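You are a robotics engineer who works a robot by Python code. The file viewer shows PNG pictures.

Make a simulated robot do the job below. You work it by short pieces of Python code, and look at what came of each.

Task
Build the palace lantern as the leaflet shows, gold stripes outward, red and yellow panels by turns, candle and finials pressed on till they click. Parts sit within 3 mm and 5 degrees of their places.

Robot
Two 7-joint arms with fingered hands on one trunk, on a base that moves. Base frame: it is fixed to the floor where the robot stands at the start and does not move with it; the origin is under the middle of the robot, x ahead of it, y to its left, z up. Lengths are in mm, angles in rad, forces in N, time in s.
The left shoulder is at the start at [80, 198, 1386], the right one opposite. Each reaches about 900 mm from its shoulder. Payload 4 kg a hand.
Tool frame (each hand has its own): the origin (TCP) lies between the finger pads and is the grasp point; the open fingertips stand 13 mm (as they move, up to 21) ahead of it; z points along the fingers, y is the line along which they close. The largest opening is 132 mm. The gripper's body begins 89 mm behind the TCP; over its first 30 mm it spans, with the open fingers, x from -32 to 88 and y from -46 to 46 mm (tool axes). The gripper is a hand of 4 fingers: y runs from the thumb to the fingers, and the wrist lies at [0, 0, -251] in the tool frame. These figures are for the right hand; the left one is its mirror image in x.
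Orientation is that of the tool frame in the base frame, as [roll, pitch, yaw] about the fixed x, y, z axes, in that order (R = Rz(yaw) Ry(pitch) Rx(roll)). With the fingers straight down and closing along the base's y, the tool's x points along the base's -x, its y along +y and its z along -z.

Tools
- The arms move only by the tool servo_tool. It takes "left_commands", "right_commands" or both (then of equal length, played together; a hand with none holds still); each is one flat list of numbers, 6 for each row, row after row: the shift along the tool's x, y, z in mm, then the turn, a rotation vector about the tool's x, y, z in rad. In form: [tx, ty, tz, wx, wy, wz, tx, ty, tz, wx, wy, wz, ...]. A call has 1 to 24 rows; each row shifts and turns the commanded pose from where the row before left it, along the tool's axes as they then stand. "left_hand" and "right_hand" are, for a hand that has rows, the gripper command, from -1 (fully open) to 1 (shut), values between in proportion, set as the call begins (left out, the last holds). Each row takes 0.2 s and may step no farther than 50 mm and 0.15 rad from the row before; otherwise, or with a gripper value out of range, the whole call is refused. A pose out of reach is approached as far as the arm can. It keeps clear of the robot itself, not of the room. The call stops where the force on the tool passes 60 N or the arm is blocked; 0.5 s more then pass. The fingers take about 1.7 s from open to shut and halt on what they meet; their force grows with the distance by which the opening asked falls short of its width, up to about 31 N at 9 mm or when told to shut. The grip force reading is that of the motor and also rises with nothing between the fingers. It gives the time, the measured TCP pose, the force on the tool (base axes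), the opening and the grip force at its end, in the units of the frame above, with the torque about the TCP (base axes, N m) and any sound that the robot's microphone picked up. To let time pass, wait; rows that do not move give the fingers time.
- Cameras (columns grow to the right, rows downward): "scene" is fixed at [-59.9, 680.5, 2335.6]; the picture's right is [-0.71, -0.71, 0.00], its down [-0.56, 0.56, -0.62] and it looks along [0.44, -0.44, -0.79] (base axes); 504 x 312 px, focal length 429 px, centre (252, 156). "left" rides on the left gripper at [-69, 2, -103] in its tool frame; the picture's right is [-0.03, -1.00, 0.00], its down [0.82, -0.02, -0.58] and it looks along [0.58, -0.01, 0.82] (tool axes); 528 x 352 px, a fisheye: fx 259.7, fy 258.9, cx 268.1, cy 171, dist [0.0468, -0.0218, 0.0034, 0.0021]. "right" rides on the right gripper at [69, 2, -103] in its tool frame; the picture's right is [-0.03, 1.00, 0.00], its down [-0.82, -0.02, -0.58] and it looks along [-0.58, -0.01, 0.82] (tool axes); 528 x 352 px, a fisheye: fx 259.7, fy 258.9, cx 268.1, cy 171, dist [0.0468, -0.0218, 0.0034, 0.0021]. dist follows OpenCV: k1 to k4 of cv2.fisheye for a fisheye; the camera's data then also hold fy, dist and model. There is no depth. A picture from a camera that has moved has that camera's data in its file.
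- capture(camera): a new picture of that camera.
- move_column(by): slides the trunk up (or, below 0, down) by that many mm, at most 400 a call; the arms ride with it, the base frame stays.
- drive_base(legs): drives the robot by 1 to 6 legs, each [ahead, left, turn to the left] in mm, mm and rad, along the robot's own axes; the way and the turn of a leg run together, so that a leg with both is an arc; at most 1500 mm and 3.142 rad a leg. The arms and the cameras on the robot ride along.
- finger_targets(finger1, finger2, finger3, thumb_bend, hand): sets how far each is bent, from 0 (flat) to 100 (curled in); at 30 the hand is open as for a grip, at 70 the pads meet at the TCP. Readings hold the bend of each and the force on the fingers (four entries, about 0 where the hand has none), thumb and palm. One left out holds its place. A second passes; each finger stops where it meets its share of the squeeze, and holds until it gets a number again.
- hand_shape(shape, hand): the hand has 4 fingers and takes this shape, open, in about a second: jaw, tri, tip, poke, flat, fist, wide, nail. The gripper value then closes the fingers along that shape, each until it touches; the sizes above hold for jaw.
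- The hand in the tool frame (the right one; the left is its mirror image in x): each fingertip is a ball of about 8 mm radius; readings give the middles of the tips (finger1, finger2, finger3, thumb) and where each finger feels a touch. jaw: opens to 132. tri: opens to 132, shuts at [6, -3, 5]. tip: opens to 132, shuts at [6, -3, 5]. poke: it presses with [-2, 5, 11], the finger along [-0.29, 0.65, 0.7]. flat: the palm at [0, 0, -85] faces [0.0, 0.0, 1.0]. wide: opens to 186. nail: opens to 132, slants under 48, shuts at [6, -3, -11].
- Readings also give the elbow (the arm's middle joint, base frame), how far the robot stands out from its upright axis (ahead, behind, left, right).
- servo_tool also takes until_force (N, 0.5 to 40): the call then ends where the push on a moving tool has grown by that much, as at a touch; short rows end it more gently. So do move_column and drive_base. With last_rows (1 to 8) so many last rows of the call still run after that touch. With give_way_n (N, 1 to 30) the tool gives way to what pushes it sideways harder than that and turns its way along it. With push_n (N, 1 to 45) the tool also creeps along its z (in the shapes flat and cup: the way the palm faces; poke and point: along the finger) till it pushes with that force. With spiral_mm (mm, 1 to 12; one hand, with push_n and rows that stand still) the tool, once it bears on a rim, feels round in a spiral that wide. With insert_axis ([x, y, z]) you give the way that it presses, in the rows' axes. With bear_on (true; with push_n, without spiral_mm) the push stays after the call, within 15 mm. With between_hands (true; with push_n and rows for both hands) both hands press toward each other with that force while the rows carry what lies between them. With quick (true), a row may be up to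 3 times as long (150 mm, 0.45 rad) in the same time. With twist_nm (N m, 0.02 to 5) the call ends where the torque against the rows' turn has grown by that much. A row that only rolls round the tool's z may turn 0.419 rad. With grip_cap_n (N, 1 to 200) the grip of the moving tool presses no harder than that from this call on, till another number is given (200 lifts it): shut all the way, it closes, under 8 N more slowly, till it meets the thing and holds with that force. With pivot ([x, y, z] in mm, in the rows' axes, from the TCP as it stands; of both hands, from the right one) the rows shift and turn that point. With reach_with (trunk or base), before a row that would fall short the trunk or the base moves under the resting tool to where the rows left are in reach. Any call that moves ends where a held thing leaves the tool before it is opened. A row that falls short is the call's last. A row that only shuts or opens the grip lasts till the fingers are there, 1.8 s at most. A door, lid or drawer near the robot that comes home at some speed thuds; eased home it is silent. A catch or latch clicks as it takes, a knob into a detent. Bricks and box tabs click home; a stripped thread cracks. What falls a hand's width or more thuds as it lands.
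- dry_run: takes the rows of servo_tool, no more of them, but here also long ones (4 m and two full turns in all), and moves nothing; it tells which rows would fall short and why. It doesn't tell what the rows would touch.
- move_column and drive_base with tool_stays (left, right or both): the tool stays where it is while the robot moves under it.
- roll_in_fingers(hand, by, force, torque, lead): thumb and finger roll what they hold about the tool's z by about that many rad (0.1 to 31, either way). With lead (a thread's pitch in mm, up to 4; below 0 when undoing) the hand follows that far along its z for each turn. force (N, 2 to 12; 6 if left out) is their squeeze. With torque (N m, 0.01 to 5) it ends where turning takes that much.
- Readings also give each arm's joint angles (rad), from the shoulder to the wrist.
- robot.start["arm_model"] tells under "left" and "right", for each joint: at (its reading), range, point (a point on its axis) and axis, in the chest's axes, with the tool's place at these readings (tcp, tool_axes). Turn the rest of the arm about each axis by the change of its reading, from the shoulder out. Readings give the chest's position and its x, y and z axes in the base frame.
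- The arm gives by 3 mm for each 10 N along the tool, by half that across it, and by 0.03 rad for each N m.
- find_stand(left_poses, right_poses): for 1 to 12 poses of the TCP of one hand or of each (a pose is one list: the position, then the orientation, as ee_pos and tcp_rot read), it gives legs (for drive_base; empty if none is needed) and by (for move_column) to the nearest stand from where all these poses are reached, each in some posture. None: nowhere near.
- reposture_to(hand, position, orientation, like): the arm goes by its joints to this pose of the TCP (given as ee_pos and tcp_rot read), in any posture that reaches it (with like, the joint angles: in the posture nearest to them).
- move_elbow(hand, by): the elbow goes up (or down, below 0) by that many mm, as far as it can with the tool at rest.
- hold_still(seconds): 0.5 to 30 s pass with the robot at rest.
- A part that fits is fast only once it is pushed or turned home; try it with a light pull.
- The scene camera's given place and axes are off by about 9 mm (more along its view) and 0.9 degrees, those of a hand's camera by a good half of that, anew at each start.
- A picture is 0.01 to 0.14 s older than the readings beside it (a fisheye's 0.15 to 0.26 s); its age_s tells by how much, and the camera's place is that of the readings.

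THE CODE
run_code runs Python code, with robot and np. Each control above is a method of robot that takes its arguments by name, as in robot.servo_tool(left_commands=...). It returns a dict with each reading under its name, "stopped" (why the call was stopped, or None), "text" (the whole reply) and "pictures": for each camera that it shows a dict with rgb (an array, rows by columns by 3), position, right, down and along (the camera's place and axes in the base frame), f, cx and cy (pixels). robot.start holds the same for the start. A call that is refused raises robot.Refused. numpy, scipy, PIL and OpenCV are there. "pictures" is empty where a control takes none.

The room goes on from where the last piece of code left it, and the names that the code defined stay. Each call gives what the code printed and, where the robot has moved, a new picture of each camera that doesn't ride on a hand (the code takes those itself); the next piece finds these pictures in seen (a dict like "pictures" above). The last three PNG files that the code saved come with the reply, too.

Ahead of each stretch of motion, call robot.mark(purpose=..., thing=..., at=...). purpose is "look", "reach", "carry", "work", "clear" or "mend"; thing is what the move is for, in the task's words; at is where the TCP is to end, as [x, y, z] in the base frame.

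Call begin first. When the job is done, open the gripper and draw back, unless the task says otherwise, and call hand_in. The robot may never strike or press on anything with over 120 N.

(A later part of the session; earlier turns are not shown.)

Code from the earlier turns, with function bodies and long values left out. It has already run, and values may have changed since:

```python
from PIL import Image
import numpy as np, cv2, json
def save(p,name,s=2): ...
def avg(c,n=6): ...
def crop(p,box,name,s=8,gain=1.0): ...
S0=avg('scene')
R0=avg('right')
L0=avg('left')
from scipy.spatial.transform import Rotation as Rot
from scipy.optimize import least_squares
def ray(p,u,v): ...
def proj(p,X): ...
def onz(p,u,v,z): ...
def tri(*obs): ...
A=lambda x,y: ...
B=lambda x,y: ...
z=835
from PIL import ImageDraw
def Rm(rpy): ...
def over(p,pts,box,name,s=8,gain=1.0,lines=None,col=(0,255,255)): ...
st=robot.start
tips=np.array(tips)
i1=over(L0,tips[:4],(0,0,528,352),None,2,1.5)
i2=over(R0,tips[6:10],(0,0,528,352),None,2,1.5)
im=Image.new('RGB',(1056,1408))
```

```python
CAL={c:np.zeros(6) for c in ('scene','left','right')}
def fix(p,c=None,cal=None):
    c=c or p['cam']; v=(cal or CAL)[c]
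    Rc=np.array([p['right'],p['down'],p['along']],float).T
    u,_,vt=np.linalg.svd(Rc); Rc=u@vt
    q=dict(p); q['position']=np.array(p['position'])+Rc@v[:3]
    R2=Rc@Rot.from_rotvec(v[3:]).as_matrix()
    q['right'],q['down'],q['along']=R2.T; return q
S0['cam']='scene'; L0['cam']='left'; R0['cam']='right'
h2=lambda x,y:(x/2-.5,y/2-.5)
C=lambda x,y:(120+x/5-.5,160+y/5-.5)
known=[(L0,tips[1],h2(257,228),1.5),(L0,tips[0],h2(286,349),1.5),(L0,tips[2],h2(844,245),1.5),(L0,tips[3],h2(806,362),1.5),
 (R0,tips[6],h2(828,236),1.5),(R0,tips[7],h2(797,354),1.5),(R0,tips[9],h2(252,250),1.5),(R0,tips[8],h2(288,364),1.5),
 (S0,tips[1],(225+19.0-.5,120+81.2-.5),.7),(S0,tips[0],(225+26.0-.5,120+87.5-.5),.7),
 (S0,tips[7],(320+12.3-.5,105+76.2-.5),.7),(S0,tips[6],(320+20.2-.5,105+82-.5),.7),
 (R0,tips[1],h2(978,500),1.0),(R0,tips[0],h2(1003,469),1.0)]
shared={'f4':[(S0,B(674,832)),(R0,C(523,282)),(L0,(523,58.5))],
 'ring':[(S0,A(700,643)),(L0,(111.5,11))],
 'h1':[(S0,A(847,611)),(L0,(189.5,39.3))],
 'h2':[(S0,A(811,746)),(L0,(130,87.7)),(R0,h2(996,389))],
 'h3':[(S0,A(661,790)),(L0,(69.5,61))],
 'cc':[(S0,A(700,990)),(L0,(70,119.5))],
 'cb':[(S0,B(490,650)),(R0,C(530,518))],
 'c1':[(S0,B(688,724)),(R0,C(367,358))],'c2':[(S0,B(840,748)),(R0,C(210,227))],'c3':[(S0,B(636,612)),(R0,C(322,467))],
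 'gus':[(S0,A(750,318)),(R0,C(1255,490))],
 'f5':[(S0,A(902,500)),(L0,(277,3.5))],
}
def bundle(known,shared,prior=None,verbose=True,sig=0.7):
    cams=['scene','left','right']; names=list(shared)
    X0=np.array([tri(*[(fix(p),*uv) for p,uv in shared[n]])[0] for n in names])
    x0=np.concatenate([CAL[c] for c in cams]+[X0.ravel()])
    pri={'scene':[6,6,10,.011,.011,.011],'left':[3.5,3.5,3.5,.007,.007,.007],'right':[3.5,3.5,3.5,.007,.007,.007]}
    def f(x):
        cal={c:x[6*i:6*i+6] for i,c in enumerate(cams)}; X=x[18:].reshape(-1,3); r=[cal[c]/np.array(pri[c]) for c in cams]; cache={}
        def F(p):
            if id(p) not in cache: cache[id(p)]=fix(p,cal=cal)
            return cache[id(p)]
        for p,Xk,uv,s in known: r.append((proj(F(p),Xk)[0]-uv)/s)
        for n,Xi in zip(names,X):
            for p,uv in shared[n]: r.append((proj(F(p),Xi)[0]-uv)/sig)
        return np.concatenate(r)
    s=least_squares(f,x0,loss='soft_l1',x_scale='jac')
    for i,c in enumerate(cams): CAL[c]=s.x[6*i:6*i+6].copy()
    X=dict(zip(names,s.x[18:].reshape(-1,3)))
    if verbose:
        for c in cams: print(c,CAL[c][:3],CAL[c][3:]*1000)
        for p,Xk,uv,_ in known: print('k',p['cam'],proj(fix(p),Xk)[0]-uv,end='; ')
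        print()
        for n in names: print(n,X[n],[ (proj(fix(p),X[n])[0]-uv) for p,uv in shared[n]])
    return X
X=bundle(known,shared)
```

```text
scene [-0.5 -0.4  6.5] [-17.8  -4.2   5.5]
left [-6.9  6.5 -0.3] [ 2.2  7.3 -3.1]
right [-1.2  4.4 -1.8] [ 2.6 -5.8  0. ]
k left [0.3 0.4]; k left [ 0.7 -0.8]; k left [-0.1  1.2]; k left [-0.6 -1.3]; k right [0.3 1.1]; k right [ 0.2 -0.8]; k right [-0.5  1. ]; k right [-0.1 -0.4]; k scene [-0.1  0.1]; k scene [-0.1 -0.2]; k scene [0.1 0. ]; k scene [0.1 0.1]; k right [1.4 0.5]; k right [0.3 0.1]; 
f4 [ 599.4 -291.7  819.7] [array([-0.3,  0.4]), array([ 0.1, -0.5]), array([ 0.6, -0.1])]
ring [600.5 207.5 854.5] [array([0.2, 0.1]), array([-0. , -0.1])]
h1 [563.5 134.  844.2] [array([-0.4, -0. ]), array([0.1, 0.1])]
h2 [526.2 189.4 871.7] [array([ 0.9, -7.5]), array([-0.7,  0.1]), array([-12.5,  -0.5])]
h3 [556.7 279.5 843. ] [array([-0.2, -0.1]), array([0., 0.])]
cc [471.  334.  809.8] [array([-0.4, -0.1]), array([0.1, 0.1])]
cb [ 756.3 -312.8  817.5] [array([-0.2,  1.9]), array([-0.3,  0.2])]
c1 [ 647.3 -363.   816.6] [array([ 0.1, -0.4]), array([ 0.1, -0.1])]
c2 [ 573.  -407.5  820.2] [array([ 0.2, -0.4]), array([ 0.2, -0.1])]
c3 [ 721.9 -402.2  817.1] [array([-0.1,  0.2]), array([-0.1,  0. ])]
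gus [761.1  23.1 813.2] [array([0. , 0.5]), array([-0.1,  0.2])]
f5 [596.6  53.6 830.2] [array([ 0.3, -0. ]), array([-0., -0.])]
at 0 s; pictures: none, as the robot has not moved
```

```python
shared['h2']=shared['h2'][:2]; shared['h3'].append((R0,h2(996,389)))
X=bundle(known,shared)
Sf=fix(S0); z=812
for n,uv in dict(cardFL=A(670,420),cardBL=A(458,250),cardFR=B(490,650),gusL=A(750,318),gusLback=A(560,175),cornerFL=A(700,990),cornerBL=A(105,440),matBR=B(445,252),rack1=A(388,650),rack2=A(604,455),rack3=A(240,520),prack1=B(490,640),prack2=B(378,570),prack3=B(728,430),candle=B(325,495),fin=B(370,350),fin2=A(850,437),fin3=A(240,405),fin4=B(674,840),fin5=A(902,505),crown=B(778,645)).items():
    print(n,onz(Sf,*uv,z))
for zz in (1000,1050,1100,1150):
    print(zz,onz(Sf,*B(440,298),zz))
# wall foot
crop(S0,(60,170,240,312),'a.png',6,1.5)
crop(S0,(250,0,400,110),'b.png',7,1.3)
AM=robot.start['arm_model']
def fk(h,q,chest=(0,0,1386.),yaw=0.,full=False):
    m=AM[h]; R=np.eye(3); t=np.zeros(3); pts=[]
    for i in range(7):
        p=np.array(m['point'][i]); a=np.array(m['axis'][i]); a=a/np.linalg.norm(a)
        pts.append(R@p+t)
        Ri=Rot.from_rotvec(a*(q[i]-m['at'][i])).as_matrix()
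        t=R@(p-Ri@p)+t; R=R@Ri
    Rz=Rot.from_euler('z',yaw).as_matrix()
    pos=Rz@(R@np.array(m['tcp'])+t)+chest; Rt=Rz@R@np.array(m['tool_axes']).T
    if full: return pos,Rt,np.array(pts)@Rz.T+chest
    return pos,Rt
for h in ('left','right'): print(fk(h,st[h+'_joint angles'],st['chest position'],full=True))
```

```text
scene [-0.3 -1.3  5.7] [-18.7  -4.6   5.2]
left [-7.   6.5  0.1] [ 3.2  8.7 -0.1]
right [-2.1  4.3 -1.9] [ 1.4 -0.9 -0.4]
k left [-0.4  0.9]; k left [ 0.2 -0.2]; k left [-0.1  0.9]; k left [-0.5 -1.5]; k right [0.3 1.3]; k right [ 0.1 -0.8]; k right [-0.4  0.8]; k right [-0.1 -0.6]; k scene [ 0. -0.]; k scene [-0.  -0.3]; k scene [ 0.1 -0.1]; k scene [0.2 0. ]; k right [0.4 0.2]; k right [-0.8 -0.1]; 
f4 [ 598.6 -290.   821.7] [array([-0.3,  0.3]), array([ 0.1, -0.3]), array([ 0.3, -0. ])]
ring [600.8 207.6 852.6] [array([0.3, 0.1]), array([-0. , -0.1])]
h1 [563.6 133.8 842.4] [array([-0.3, -0. ]), array([0., 0.])]
h2 [518.  205.  841.4] [array([-0.2, -0. ]), array([0., 0.])]
h3 [557.4 278.5 842.6] [array([ 0. , -0.5]), array([-0. , -0.1]), array([ 0.3, -0.4])]
cc [471.2 334.3 807.8] [array([-0.4, -0.1]), array([0.1, 0.1])]
cb [ 754.9 -310.3  819.1] [array([-0.2,  2. ]), array([-0.3,  0.2])]
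c1 [ 646.2 -360.7  818.2] [array([ 0.1, -0.4]), array([ 0.1, -0.1])]
c2 [ 571.9 -404.8  822.1] [array([ 0.2, -0.4]), array([ 0.1, -0.1])]
c3 [ 720.7 -399.5  818.6] [array([-0.1,  0.3]), array([-0.1,  0.1])]
gus [759.9  24.8 815.1] [array([0. , 0.5]), array([-0.1,  0.2])]
f5 [596.8  52.9 828. ] [array([ 0.5, -0. ]), array([-0.1, -0.1])]
cardFL [743.6 106.2 812. ]
cardBL [931.2 114.7 812. ]
cardFR [ 765.9 -324.5  812. ]
gusL [763.5  21.8 812. ]
gusLback [930.3  31.3 812. ]
cornerFL [468.5 334.4 812. ]
cornerBL [973.7 352.8 812. ]
matBR [1011.6 -550.   812. ]
rack1 [743.2 322.9 812. ]
rack2 [753.3 150.3 812. ]
rack3 [871.9 329.8 812. ]
prack1 [ 771.1 -330.2  812. ]
prack2 [ 855.1 -323.8  812. ]
prack3 [ 781.3 -556.2  812. ]
candle [ 919.4 -345.1  812. ]
fin [ 985.  -452.8  812. ]
fin2 [658.2  38.8 812. ]
fin3 [936.1 280.8 812. ]
fin4 [ 599.5 -294.2  812. ]
fin5 [602.8  50.2 812. ]
crown [ 649.3 -444.5  812. ]
1000 [ 856.5 -369.4 1000. ]
1050 [ 822.2 -330.1 1050. ]
1100 [ 787.9 -290.8 1100. ]
1150 [ 753.6 -251.5 1150. ]
(array([526.2,  55.4, 988.8]), array([[-1., -0.,  0.],
       [-0.,  1., -0.],
       [-0., -0., -1.]]), array([[  80. ,  197.7, 1485.8],
       [  80.2,  197.6, 1385.8],
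       [ 114.5,  186.7, 1221.8],
       [ 252.4,  142.6, 1129.2],
       [ 350.7,  111.3, 1143.1],
       [ 525.4,   55.5, 1240.1],
       [ 525.6,   55.5, 1170.1]]))
(array([ 330.9, -201.6, 1048.6]), array([[-1., -0.,  0.],
       [-0.,  1.,  0.],
       [-0.,  0., -1.]]), array([[  80. , -197.4, 1486. ],
       [  80.2, -197.4, 1385.9],
       [ -71.6, -194.9, 1314.2],
       [  44.4, -196.9, 1187.6],
       [ 147.5, -198.7, 1202. ],
       [ 330.3, -201.8, 1300. ],
       [ 330.5, -201.7, 1230. ]]))
at 0 s; pictures: a.png, b.png
```

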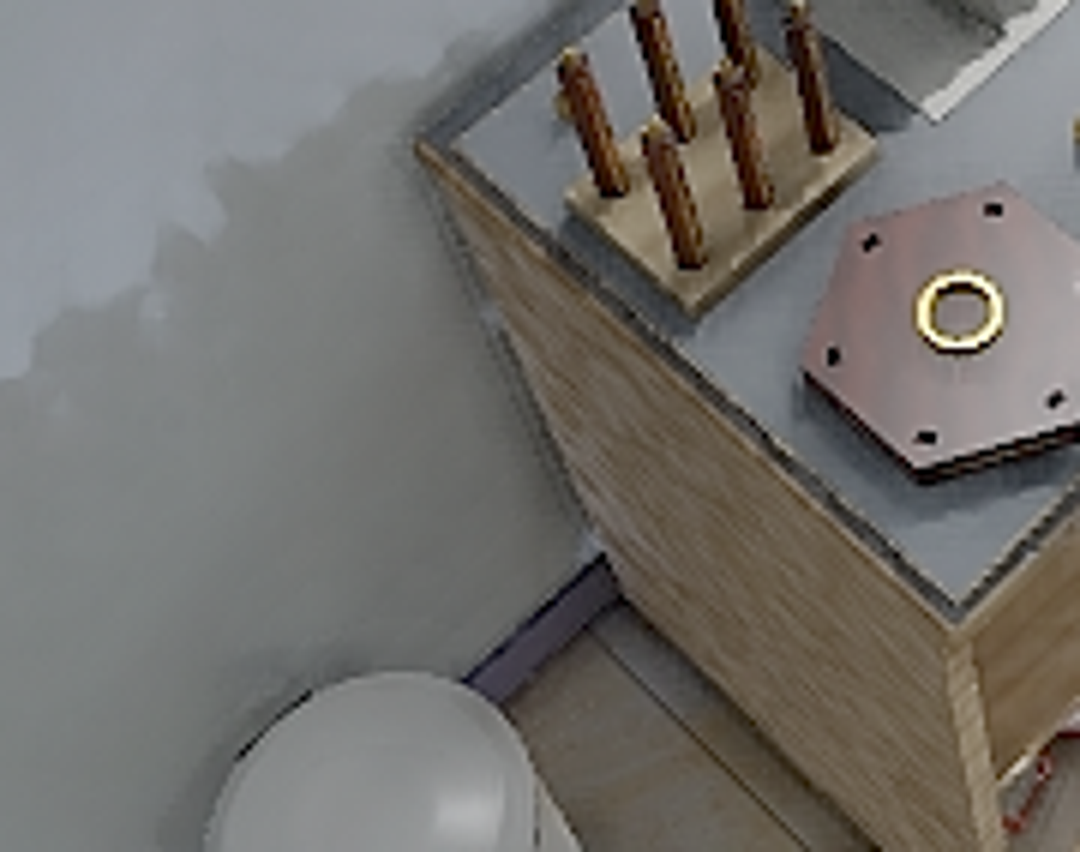

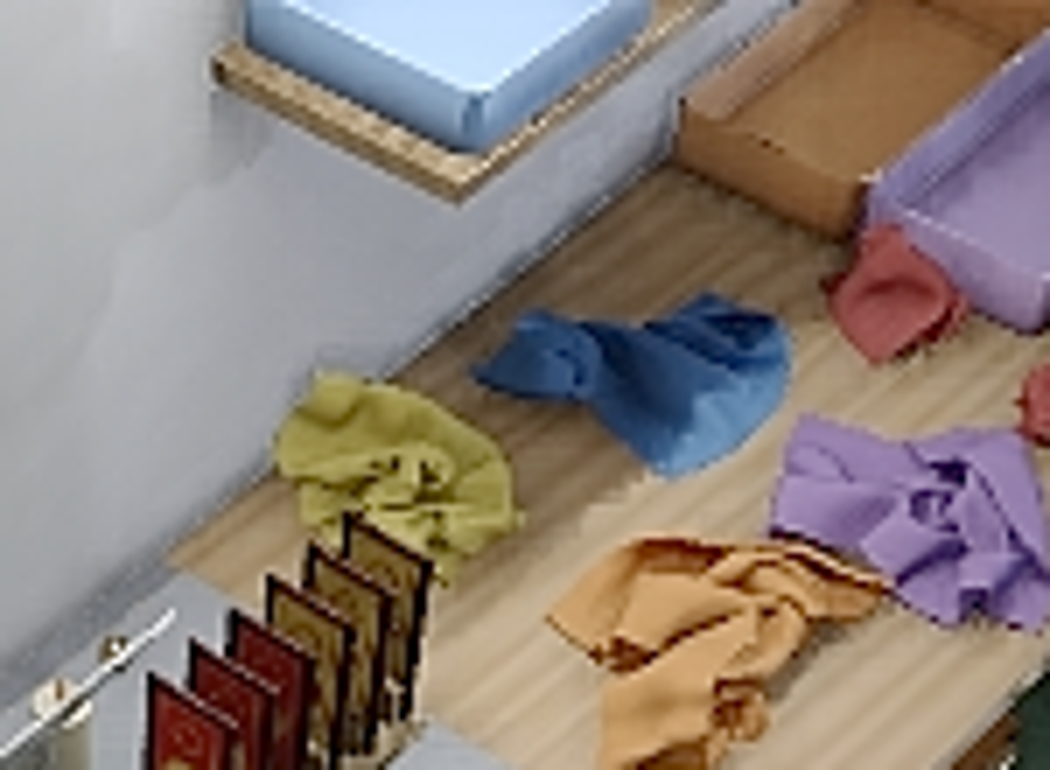

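```python
D=lambda x,y:(60+x/6-.5,170+y/6-.5)
E=lambda x,y:(250+x/7-.5,0+y/7-.5)
print('skirting foot',onz(Sf,*D(620,595),0),onz(Sf,*D(505,705),0))
print('cab foot',onz(Sf,*D(622,598),0),onz(Sf,*D(880,850),0))
print('cab top corner',onz(Sf,*D(415,147),812),onz(Sf,*D(955,632),812),onz(Sf,*E(170,555),812),onz(Sf,*E(672,165),812))
o,d=ray(Sf,*E(215,62)); print('shelf at wall',o+d*(1050-o[0])/d[0])
for zz in (1150,1200,1250): print(onz(Sf,*E(460,185),zz))
def ik(h,pos,R,chest=(0,0,1386.),yaw=0.,q0=None,w=0.02):
    rg=np.array(AM[h]['range']); q0=np.array(AM[h]['at'] if q0 is None else q0); q0=np.clip(q0,rg[:,0]+.021,rg[:,1]-.021)
    def f(q):
        p,Rt=fk(h,q,chest,yaw); return np.concatenate([(p-pos),200*Rot.from_matrix(Rt@R.T).as_rotvec(),w*(q-q0)])
    s=least_squares(f,q0,bounds=(rg[:,0]+.02,rg[:,1]-.02),max_nfev=60)
    return s.x,np.linalg.norm(s.fun[:6])
RD=np.diag([-1.,1,-1])
def Rt(yaw=0.,tilt=0.,tdir=0.):
    # fingers down, yawed (deg); then fingers leaned by tilt deg toward the heading tdir
    ax=np.array([np.sin(np.radians(tdir)),-np.cos(np.radians(tdir)),0])
    return Rot.from_rotvec(ax*np.radians(tilt)).as_matrix()@Rot.from_euler('z',yaw,degrees=True).as_matrix()@RD
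print(Rt(0,20))
np.set_printoptions(precision=2)
for ch in [(130,0,1386),(130,0,1300),(130,0,1200)]:
  for n,h,p,R in [('leaf','left',(880,-100,1140),Rt(0,0)),('leaf15','left',(920,-100,1150),Rt(0,15)),('post','left',(850,170,930),Rt()),('base','left',(520,205,950),Rt()),('baseR','right',(640,280,960),Rt()),('panel','right',(820,-540,930),Rt()),('candle','right',(919,-345,870),Rt()),('fin','left',(936,281,825),Rt()),('finR','right',(985,-453,825),Rt())]:
    q,e=ik(h,np.array(p,float),R,np.array(ch,float)); print(ch,n,q,round(e,1))
```

```text
skirting foot [988.4 369.    0. ] [979.7 509.8   0. ]
cab foot [984.7 369.5   0. ] [634.2 353.3   0. ]
cab top corner [984.5 374.7 812. ] [459.6 346.7 812. ] [1027.7 -557.2  812. ] [ 1050.3 -1187.6   812. ]
shelf at wall [1050.  -604.5 1191. ]
[ 888.1 -661.9 1150. ]
[ 848.1 -605.2 1200. ]
[ 808.2 -548.6 1250. ]
[[-0.9  0.   0.3]
 [ 0.   1.   0. ]
 [-0.3  0.  -0.9]]
(130, 0, 1386) leaf [-0.42  1.57 -0.21  0.33  2.59  1.78 -1.7 ] 55.3
(130, 0, 1386) leaf15 [-0.43  1.56 -0.21  0.33  2.59  1.53 -1.59] 42.1
(130, 0, 1386) post [-0.04  1.25 -0.21  0.33  2.69  1.55 -1.98] 17.9
(130, 0, 1386) base [ 0.02 -0.44  0.82  1.67  1.87  2.84 -2.87] 0.0
(130, 0, 1386) baseR [-0.83  1.3  -0.21  0.33  2.65  1.64  1.91] 12.8
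(130, 0, 1386) panel [ 0.51  1.26 -0.21  0.33  2.75  1.39  0.67] 55.1
(130, 0, 1386) candle [ 0.21  1.17 -0.21  0.33  2.82  1.16  1.05] 85.8
(130, 0, 1386) fin [ 0.11  1.1  -0.21  0.34  2.84  1.04 -1.95] 104.0
(130, 0, 1386) finR [ 0.3   1.12 -0.21  0.34  2.84  0.89  1.07] 164.0
(130, 0, 1300) leaf [-0.42  1.69 -0.21  0.33  2.52  1.93 -1.78] 58.6
(130, 0, 1300) leaf15 [-0.43  1.69 -0.21  0.33  2.53  1.67 -1.66] 45.1
(130, 0, 1300) post [-0.04  1.39 -0.21  0.33  2.58  1.8  -2.09] 4.2
(130, 0, 1300) base [ 0.02 -0.8   1.59  1.26  1.86  2.84 -2.87] 0.0
(130, 0, 1300) baseR [-0.83  1.43 -0.21  0.33  2.55  1.87  1.81] 1.7
(130, 0, 1300) panel [ 0.51  1.39 -0.21  0.33  2.66  1.61  0.58] 41.2
(130, 0, 1300) candle [ 0.21  1.3  -0.21  0.33  2.75  1.39  0.97] 66.0
(130, 0, 1300) fin [ 0.11  1.23 -0.21  0.33  2.79  1.25 -2.03] 79.5
(130, 0, 1300) finR [ 0.31  1.23 -0.21  0.33  2.84  1.05  0.98] 137.9
(130, 0, 1200) leaf [-0.42  1.84 -0.21  0.33  2.44  2.07 -1.85] 70.7
(130, 0, 1200) leaf15 [-0.43  1.83 -0.21  0.33  2.48  1.79 -1.73] 56.9
(130, 0, 1200) post [-0.04  1.38 -0.07  0.46  2.37  2.2  -2.3 ] 0.0
(130, 0, 1200) base [ 0.02 -0.93  1.64  1.57  1.86  2.84 -2.87] 52.8
(130, 0, 1200) baseR [-0.83  1.42  0.01  0.34  2.36  2.21  1.62] 0.0
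(130, 0, 1200) panel [ 0.51  1.54 -0.21  0.33  2.56  1.84  0.48] 34.4
(130, 0, 1200) candle [ 0.21  1.45 -0.21  0.33  2.65  1.63  0.88] 53.0
(130, 0, 1200) fin [ 0.11  1.38 -0.21  0.33  2.7   1.5  -2.12] 61.7
(130, 0, 1200) finR [ 0.32  1.37 -0.21  0.33  2.79  1.25  0.91] 118.5
at 0 s; pictures: none, as the robot has not moved
```

```python
Rf=fix(R0); Lf=fix(L0)
for zz in (20,100,200): print('base front',zz,onz(Rf,*h2(680,4),zz),onz(Rf,*h2(590,1),zz),onz(Rf,*h2(750,1),zz))
for zz in (0,40,80): print('cab bottom',zz,onz(Rf,*h2(775,128),zz),onz(Rf,*h2(560,135),zz),onz(Rf,*h2(350,158),zz))
for u,v in [(1035,290),(800,290),(540,300),(300,320)]: print('top edge',onz(Rf,*h2(u,v+6),808))
for u,v in [(140,240),(400,220),(600,217),(900,228)]: print('top edge L',onz(Lf,*h2(u,v),808))
for zz in (200,250,300,350): print('base top',zz,onz(Lf,*h2(560,236),zz),onz(Lf,*h2(443,300),zz),onz(Lf,*h2(678,300),zz),onz(Lf,*h2(560,370),zz))
crop(S0,(280,180,504,312),'a.png',5,1.3)
print(robot.find_stand(left_poses=[[870,170,930,-3.141,0,3.141],[520,205,950,-3.141,0,3.141]],right_poses=[[820,-540,930,-3.141,0,3.141],[650,260,950,-3.141,0,3.141]]))
```

```text
base front 20 [224.02  90.87  20.  ] [226.11 -94.8   20.  ] [201.69 243.88  20.  ]
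base front 100 [226.99  70.28 100.  ] [ 228.94 -102.3   100.  ] [206.25 212.5  100.  ]
base front 200 [230.72  44.54 200.  ] [ 232.48 -111.68  200.  ] [211.94 173.27 200.  ]
cab bottom 0 [485.16 341.37   0.  ] [ 519.41 -158.16    0.  ] [ 543.89 -642.24    0.  ]
cab bottom 40 [477.57 322.57  40.  ] [ 510.64 -159.65   40.  ] [ 534.27 -626.96   40.  ]
cab bottom 80 [469.99 303.78  80.  ] [ 501.87 -161.14   80.  ] [ 524.66 -611.68   80.  ]
top edge [462.9  319.85 808.  ]
top edge [468.32  11.06 808.  ]
top edge [ 475.28 -204.6   808.  ]
top edge [ 487.77 -408.67  808.  ]
top edge L [471.45 335.24 808.  ]
top edge L [477.2  138.32 808.  ]
top edge L [481.14  20.8  808.  ]
top edge L [ 492.18 -188.35  808.  ]
base top 200 [207.45   2.   200.  ] [ 63.76 228.59 200.  ] [  77.65 -246.18  200.  ] [-107.89  -15.31  200.  ]
base top 250 [228.89   5.41 250.  ] [ 93.25 219.3  250.  ] [ 106.36 -228.86  250.  ] [-68.78 -10.93 250.  ]
base top 300 [250.32   8.83 300.  ] [122.74 210.02 300.  ] [ 135.07 -211.54  300.  ] [-29.68  -6.54 300.  ]
base top 350 [271.76  12.24 350.  ] [152.22 200.73 350.  ] [ 163.78 -194.22  350.  ] [  9.43  -2.16 350.  ]
{'stopped': None, 'text': 'legs: None\nby: None', 'legs': None, 'by': None, 'pictures': {}}
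at 0 s; pictures: scene, a.png
```

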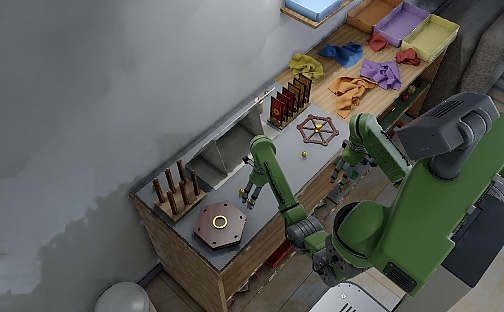

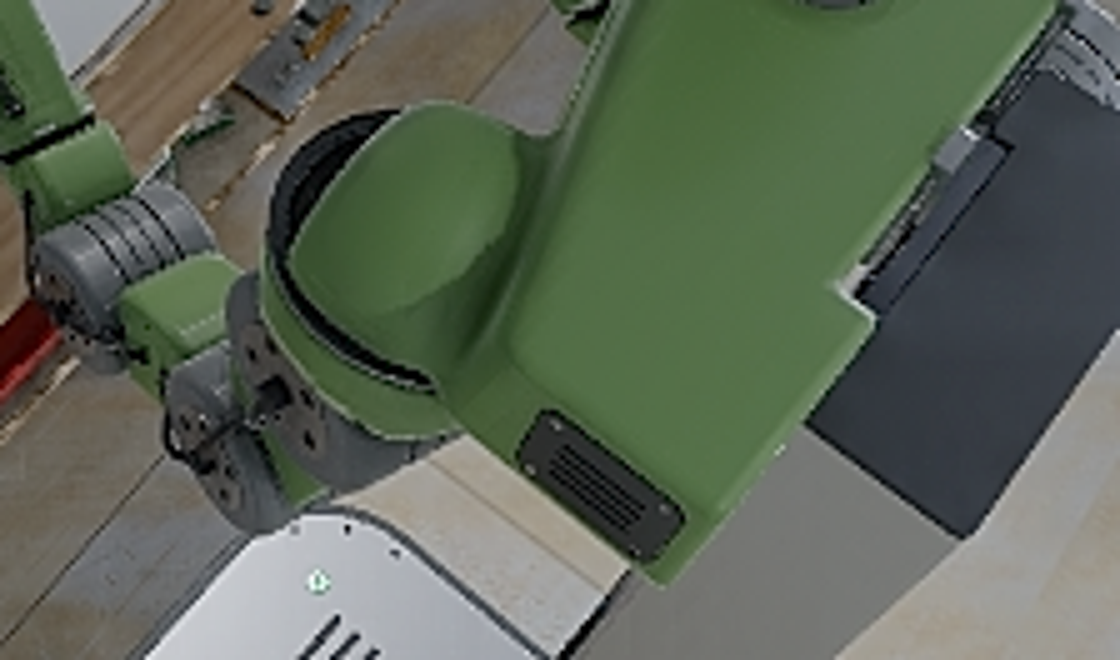

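```python
from scipy.spatial.transform import Slerp
ST=dict(robot.start)
def upd(r):
    global ST
    for k,v in r.items():
        if k!='pictures': ST[k]=v
    return r
def pose(h): return np.array(ST[h+'_ee_pos'],float),Rm(ST[h+'_tcp_rot'])
def dense(wps,rnd=25.):
    P=[];Q=[]
    for (p0,R0_),(p1,R1) in zip(wps[:-1],wps[1:]):
        p0=np.array(p0,float);p1=np.array(p1,float)
        rv=Rot.from_matrix(R0_.T@R1).as_rotvec(); n=int(max(np.linalg.norm(p1-p0),np.linalg.norm(rv)*300,1))+1
        for s in np.arange(n)/n: P.append(p0+s*(p1-p0)); Q.append(Rot.from_matrix(R0_@Rot.from_rotvec(rv*s).as_matrix()).as_quat())
    P.append(np.array(wps[-1][0],float)); Q.append(Rot.from_matrix(wps[-1][1]).as_quat())
    P=np.array(P);Q=np.array(Q)
    for i in range(1,len(Q)):
        if Q[i]@Q[i-1]<0: Q[i]*=-1
    if rnd>0 and len(wps)>2:
        Z=np.hstack([P,Q]); Z2=Z.copy(); n=len(Z)
        for i in range(n):
            k=int(min(rnd,i,n-1-i)); Z2[i]=Z[i-k:i+k+1].mean(0)
        P=Z2[:,:3];Q=Z2[:,3:]
    return P,Rot.from_quat(Q)
def plan(h,wps,step=40.,astep=.13,rnd=25.,start=None,ease=True,n=None):
    P,Q=dense([start or pose(h)]+list(wps),rnd)
    c=np.maximum(np.linalg.norm(np.diff(P,axis=0),axis=1)/step,(Q[:-1].inv()*Q[1:]).magnitude()/astep)+1e-9
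    s=np.concatenate([[0],np.cumsum(c)])
    if n is None: n=max(1,int(np.ceil(s[-1]+(1.0 if ease and s[-1]>1 else 0))))
    w=np.ones(n)
    if ease and n>2: w[0]=w[-1]=.5
    t=np.concatenate([[0],np.cumsum(w)])/w.sum()*s[-1]; t[-1]=s[-1]; t=np.clip(t,0,s[-1])
    Pp=np.stack([np.interp(t,s,P[:,i]) for i in range(3)],1); Rr=Slerp(s,Q)(t).as_matrix()
    rows=[np.concatenate([Rr[i].T@(Pp[i+1]-Pp[i]),Rot.from_matrix(Rr[i].T@Rr[i+1]).as_rotvec()]) for i in range(n)]
    return np.array(rows),Pp,Rr
def flat(rows): return [float(x) for x in np.ravel(rows)]
def show(h):
    p,R=pose(h); print(h,'pos',p,'rot',np.round(ST[h+'_tcp_rot'],3).tolist(),'F',ST[h+'_force'],'T',ST[h+'_torque'],'open',ST[h+'_opening'],'grip',ST[h+'_finger_force'],'q',ST[h+'_joint angles'],'chest z',ST['chest position'][2],'t',ST['clock'])
KN={'clock','stopped','text','pictures','arm_model'}|set(robot.start)
def extra(r):
    e={k:v for k,v in r.items() if k not in KN and 'touch' not in k}
    if r.get('stopped'): print('STOPPED:',r['stopped'])
    if e: print(e)
def go(h,wps,grip=None,step=40.,astep=.13,rnd=25.,quiet=False,ease=True,**kw):
    rows,_,_=plan(h,wps,step,astep,rnd,ease=ease)
    k=int(np.ceil(len(rows)/24))
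    for part in np.array_split(rows,k):
        a={h+'_commands':flat(part)}
        if grip is not None: a[h+'_hand']=float(grip)
        r=upd(robot.servo_tool(**a,**kw)); extra(r)
        if r['stopped']: break
    if not quiet:
        show(h); p,R=pose(h); print(' err',p-wps[-1][0],np.degrees(Rot.from_matrix(R@wps[-1][1].T).as_rotvec()))
    return r
def dry(h,wps,**kw):
    rows,_,_=plan(h,wps,**kw); print(len(rows),'rows')
    if len(rows)>24: rows,_,_=plan(h,wps,n=24,**kw)
    print(robot.dry_run(**{h+'_commands':flat(rows)})['text'])
IM={}
def shot(c,name,n=5):
    p=avg(c,n); p['cam']=c; p['st']=dict(ST); IM[name]=p; return p
BASE=np.array([195.,-60.]); BY=0.09
Rz=lambda a:Rot.from_euler('z',a).as_matrix()
look=(np.array([915.,-90,1145]),Rt(0,25))
pre=(Rz(-BY)@(look[0]-np.append(BASE,0)),Rz(-BY)@look[1]); print(pre[0])
wp=[(np.array([600,10,1090.]),Rt(-2,10)),pre]
dry('left',wp)
print(ik('left',*pre))
```

```text
[ 714.39  -94.59 1145.  ]
9 rows
every row is in reach
left fingertips at the last pose, as now bent (base frame): [[738.0, -23.0, 1149.0], [706.0, -20.0, 1134.0], [692.0, -167.0, 1134.0], [725.0, -170.0, 1149.0]]
(array([-0.49,  1.01,  0.2 ,  0.82,  2.32,  1.98, -1.87]), np.float64(0.0001748172436155453))
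at 0 s; pictures: scene
```

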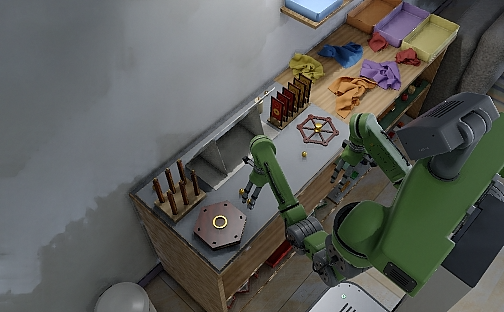

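```python
robot.mark(purpose='look',thing='leaflet',at=[915,-90,1145])
r=go('left',wp,step=45)
print(r['text']); print(list(r['pictures']))
L1=shot('left','L1'); S1=shot('scene','S1')
save(L1,'a.png',2)
```

```text
{"left joints allow a turn about the tool's z of": [1.047, -4.887]}
left pos [ 713.   -93.4 1145.9] rot [3.141, 0.439, 3.05] F [0.1, 0.6, -0.1] T [-0.01, -0.02, -0.02] open 132.1 grip 0.2 q [-0.49, 1.021, 0.105, 0.951, 2.285, 2.049, -1.909] chest z 1385.0 t 3.0
 err [-1.39  1.19  0.9 ] [ 0.02 -0.16 -0.08]
clock: 3.0
left_ee_pos: [713.0, -93.4, 1145.9]
left_tcp_rot: [3.141, 0.439, 3.05]
left_force: [0.1, 0.6, -0.1]
left_torque: [-0.01, -0.02, -0.02]
left_opening: 132.1
left_finger_force: 0.2
left_shape: jaw
left_bend: [30.0, 30.0, 30.0, 30.0]
left_finger forces: [0.1, 0.1, 0.1, 0.0, 0.0, 0.0]
left_fingertips: [[-18.7, 74.5, 5.2], [18.6, 73.8, 4.3], [18.2, -73.5, 5.6], [-18.0, -74.1, 5.4]]
left_joint angles: [-0.49, 1.021, 0.105, 0.951, 2.285, 2.049, -1.909]
left_elbow: [355.3, 51.2, 1256.9]
right_ee_pos: [332.0, -202.4, 1047.3]
right_tcp_rot: [3.141, 0.0, 3.141]
right_force: [-1.1, 0.9, 0.0]
right_torque: [0.01, 0.0, 0.0]
right_opening: 131.9
right_finger_force: 0.0
right_shape: jaw
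right_bend: [30.0, 30.0, 30.0, 30.0]
right_finger forces: [0.1, 0.0, 0.1, 0.1, 0.0, 0.1]
right_fingertips: [[17.9, 73.8, 4.5], [-17.8, 74.4, 5.3], [-17.2, -74.4, 4.3], [18.5, -74.0, 4.9]]
right_joint angles: [0.019, -1.133, 1.662, 1.534, 1.847, 2.861, 0.257]
right_elbow: [41.8, -197.4, 1187.2]
left joints allow a turn about the tool's z of: [1.047, -4.887]
trunk travel left (down, up): [-795.0, 45.0]
robot x, y, heading: [-1.3, 2.9, -0.0]
stands out: [750.0, 275.0, 288.0, 286.0]
chest position: [3.8, -2.0, 1385.0]
chest axes: [[1.0, 0.0, -0.0021], [0.0, 1.0, 0.0009], [0.0021, -0.0009, 1.0]]
[]
at 3 s; pictures: scene, a.png
```

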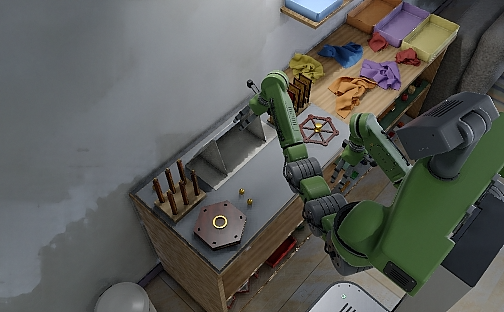

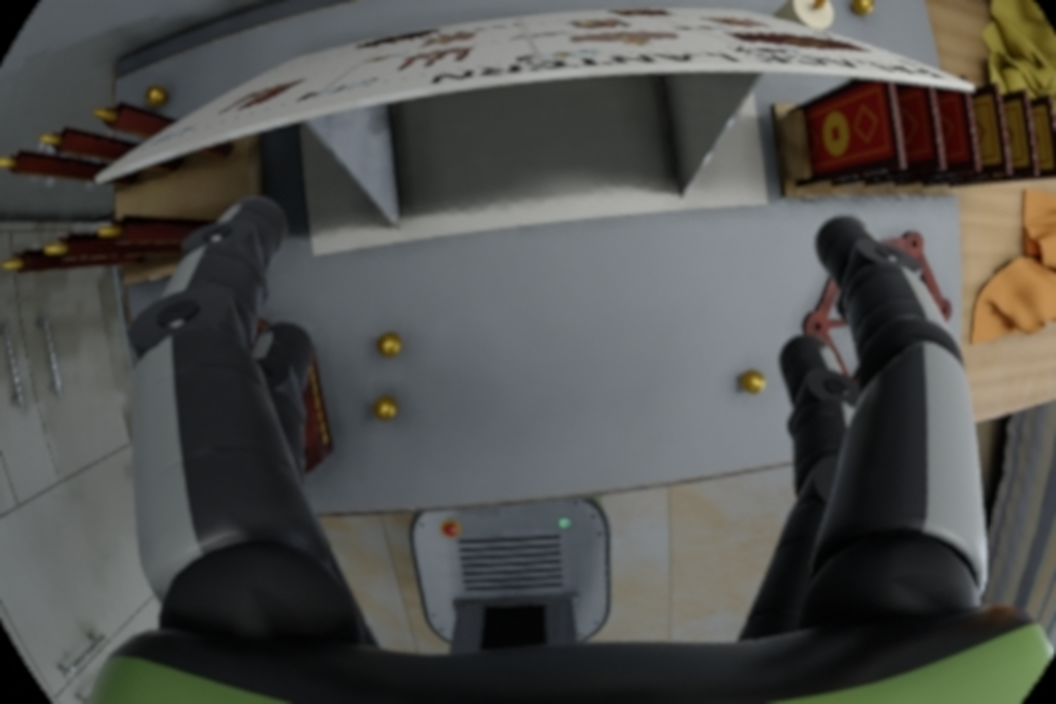

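```python
Lf1=fix(L1)
X,e=tri((Sf,*B(440,298)),(Lf1,*h2(975,89))); print(X,e)
print(onz(Lf1,*h2(97,180),X[2]),onz(Lf1,*h2(530,82),X[2]))
for n,uv in dict(f1=(389,344),f2=(385,408),f3=(752,382),f4=(156,96),f5=(862,5)).items(): print(n,onz(Lf1,*h2(*uv),826))
print('back edge',onz(Lf1,*h2(118,78),812),onz(Lf1,*h2(400,8),812))
crop(S1,(140,60,340,260),'a.png',6,1.2)
```

```text
[ 802.94 -307.89 1078.75] [0.4, 0.4]
[ 782.22  108.53 1078.75] [ 790.52  -91.34 1078.75]
f1 [655.82  41.21 826.  ]
f2 [597.11  52.52 826.  ]
f3 [ 596.53 -288.09  826.  ]
f4 [927.47 277.3  826.  ]
f5 [ 976.64 -445.    826.  ]
back edge [971.45 348.24 812.  ] [967.78  15.75 812.  ]
at 3 s; pictures: a.png
```

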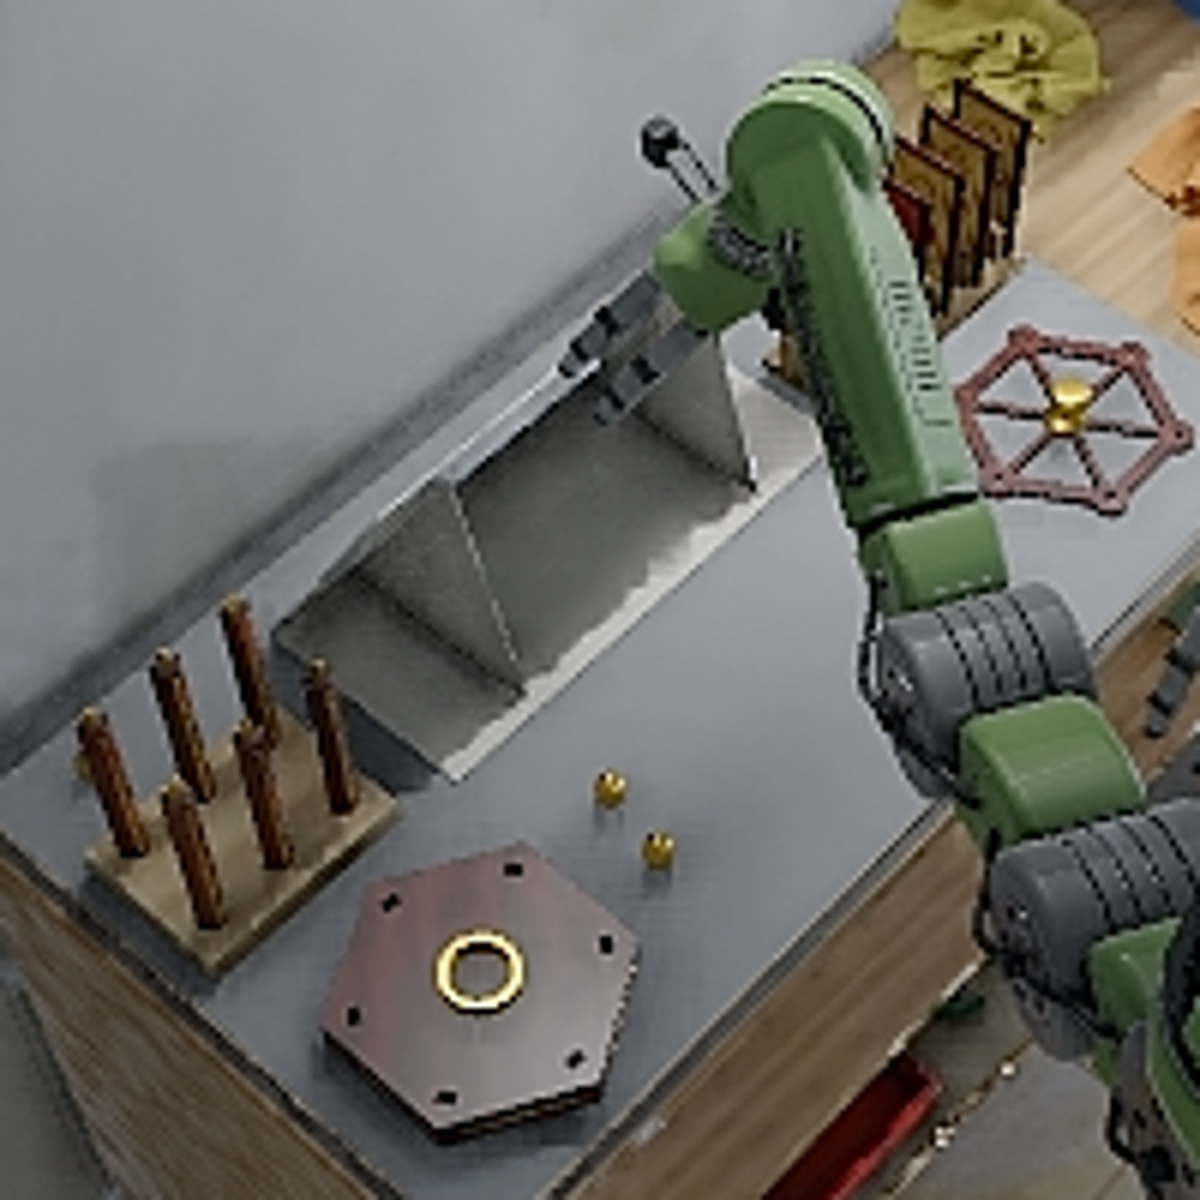

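```python
robot.mark(purpose='look',thing='leaflet',at=[915,-90,1145])
r=upd(robot.drive_base(legs=[[192,-69,0.09]])); extra(r); show('left'); show('right'); print(ST['robot x, y, heading'],ST['chest position'],ST['chest axes'])
L2=shot('left','L2',8); R2=shot('right','R2')
Image.fromarray(L2['rgb'][::-1,::-1]).resize((1584,1056),Image.LANCZOS).save('a.png'); save(R2,'b.png',2)
```

```text
left pos [ 923.5  -98.2 1145.3] rot [3.14, 0.437, 3.134] F [-0.1, -0.4, 0.4] T [0.01, -0.03, -0.01] open 132.1 grip 0.1 q [-0.49, 1.023, 0.105, 0.949, 2.286, 2.047, -1.908] chest z 1386.1 t 5.4
right pos [ 552.9 -238.  1046.4] rot [3.14, -0.001, -3.061] F [0.6, 0.2, -0.2] T [0.01, 0.01, -0.05] open 131.9 grip 0.0 q [0.019, -1.131, 1.662, 1.532, 1.847, 2.861, 0.257] chest z 1386.1 t 5.4
[197.6, -65.3, 0.08] [207.8, -65.0, 1386.1] [[0.9967, 0.0809, -0.0041], [-0.0809, 0.9967, 0.0013], [0.0042, -0.001, 1.0]]
at 5 s; pictures: scene, a.png, b.png
```

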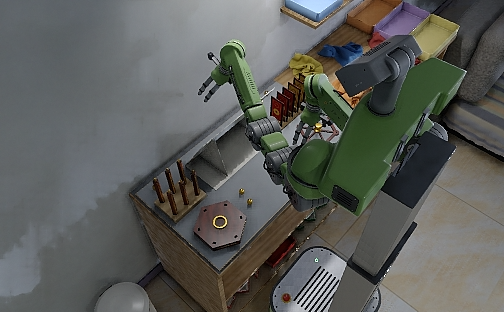

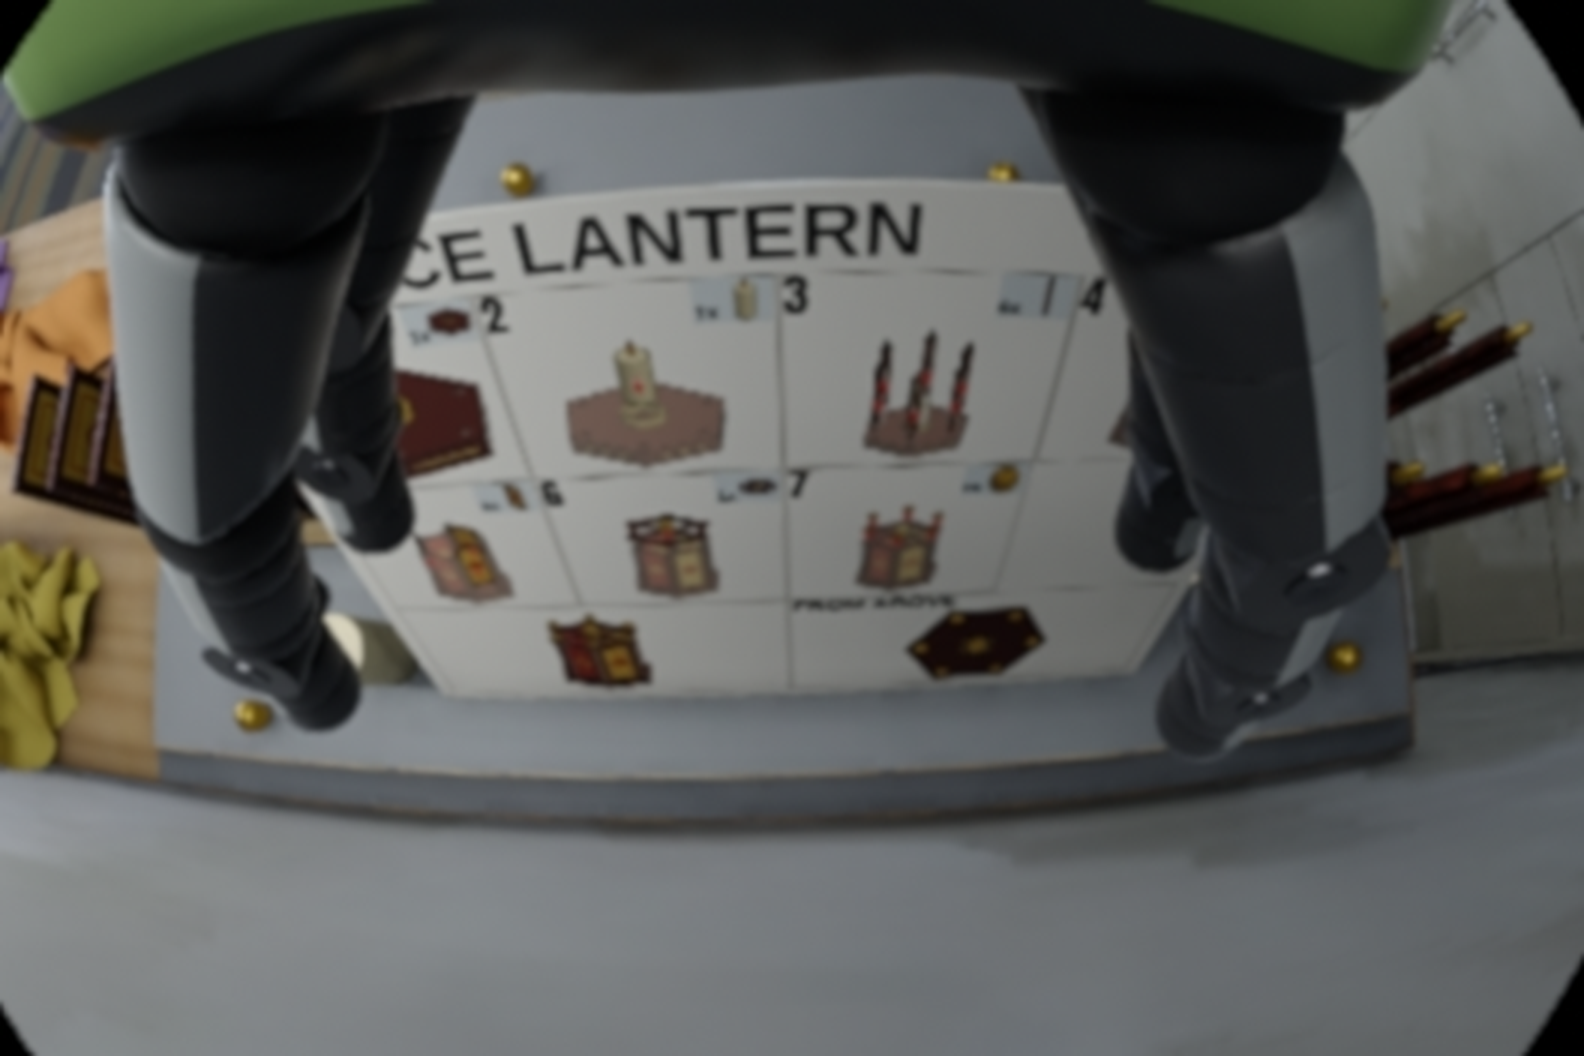

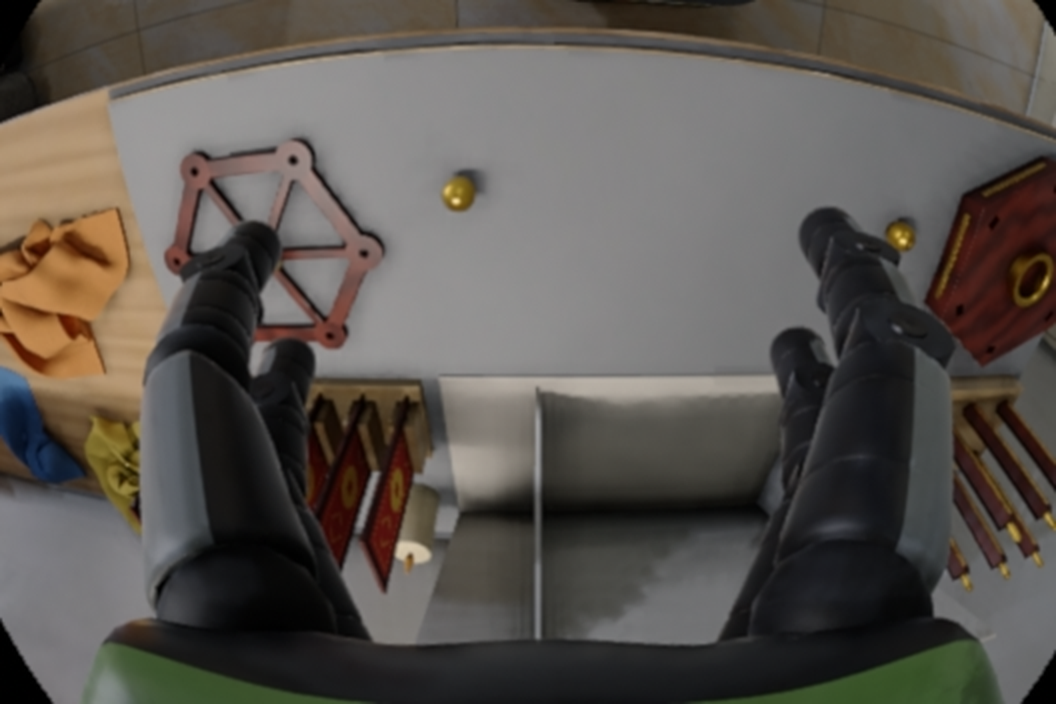

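```python
def rect(p,O,U,V,w,h,res,name=None,gain=1.0,sharp=0):
    O,U,V=[np.array(a,float) for a in (O,U,V)]
    uu,vv=np.meshgrid(np.arange(int(w*res))/res,np.arange(int(h*res))/res)
    Xs=O+uu[...,None]*U+vv[...,None]*V
    uv=proj(p,Xs.reshape(-1,3)).reshape(uu.shape+(2,)).astype(np.float32)
    a=p['rgb'].astype(np.float32)
    if sharp: a=a+sharp*(a-cv2.GaussianBlur(a,(0,0),1.2))
    out=cv2.remap(a,uv[...,0],uv[...,1],cv2.INTER_CUBIC); out=np.clip(out,0,255)
    out=(255*(out/255)**(1/gain)).astype(np.uint8)
    if name: Image.fromarray(out).save(name)
    return out
Lf2=fix(L2)
g3=lambda x,y:(528-x/3-.5,352-y/3-.5)
bl=onz(Lf2,*g3(440,696),814); br=onz(Lf2,*g3(1135,672),814); print(bl,br)
tl=np.array([802.9,-307.9,1078.7]); U=(br-bl)/np.linalg.norm(br-bl); V=bl-tl; V-=U*(V@U); print(np.linalg.norm(V)); V/=np.linalg.norm(V)
rect(Lf2,tl-10*U-10*V,U,V,445,320,3.2,'a.png',1.2,1.5)
rect(Lf1,tl-10*U-10*V,U,V,445,320,2.5,'b.png',1.2,1.5)
crop(L2['rgb'][::-1,::-1].copy(),(225,140,365,235),'c.png',9,1.2)
for n,uv in dict(f3=(516,180),f1=(1002,177),f4=(1345,656),f5=(251,716)).items(): print(n,onz(Lf2,*g3(*uv),826))
print('wall',onz(Lf2,*g3(780,832),812),onz(Lf2,*g3(160,790),812),onz(Lf2,*g3(1410,752),812))
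```

```text
[ 953.89 -307.07  814.  ] [933.41 118.12 814.  ]
304.67091940498017
f3 [ 598.82 -289.35  826.  ]
f1 [598.96  50.49 826.  ]
f4 [929.6  274.23 826.  ]
f5 [ 977.78 -445.52  826.  ]
wall [1025.5   -97.07  812.  ] [1043.54 -547.46  812.  ] [1001.33  349.13  812.  ]
at 5 s; pictures: a.png, b.png, c.png
```

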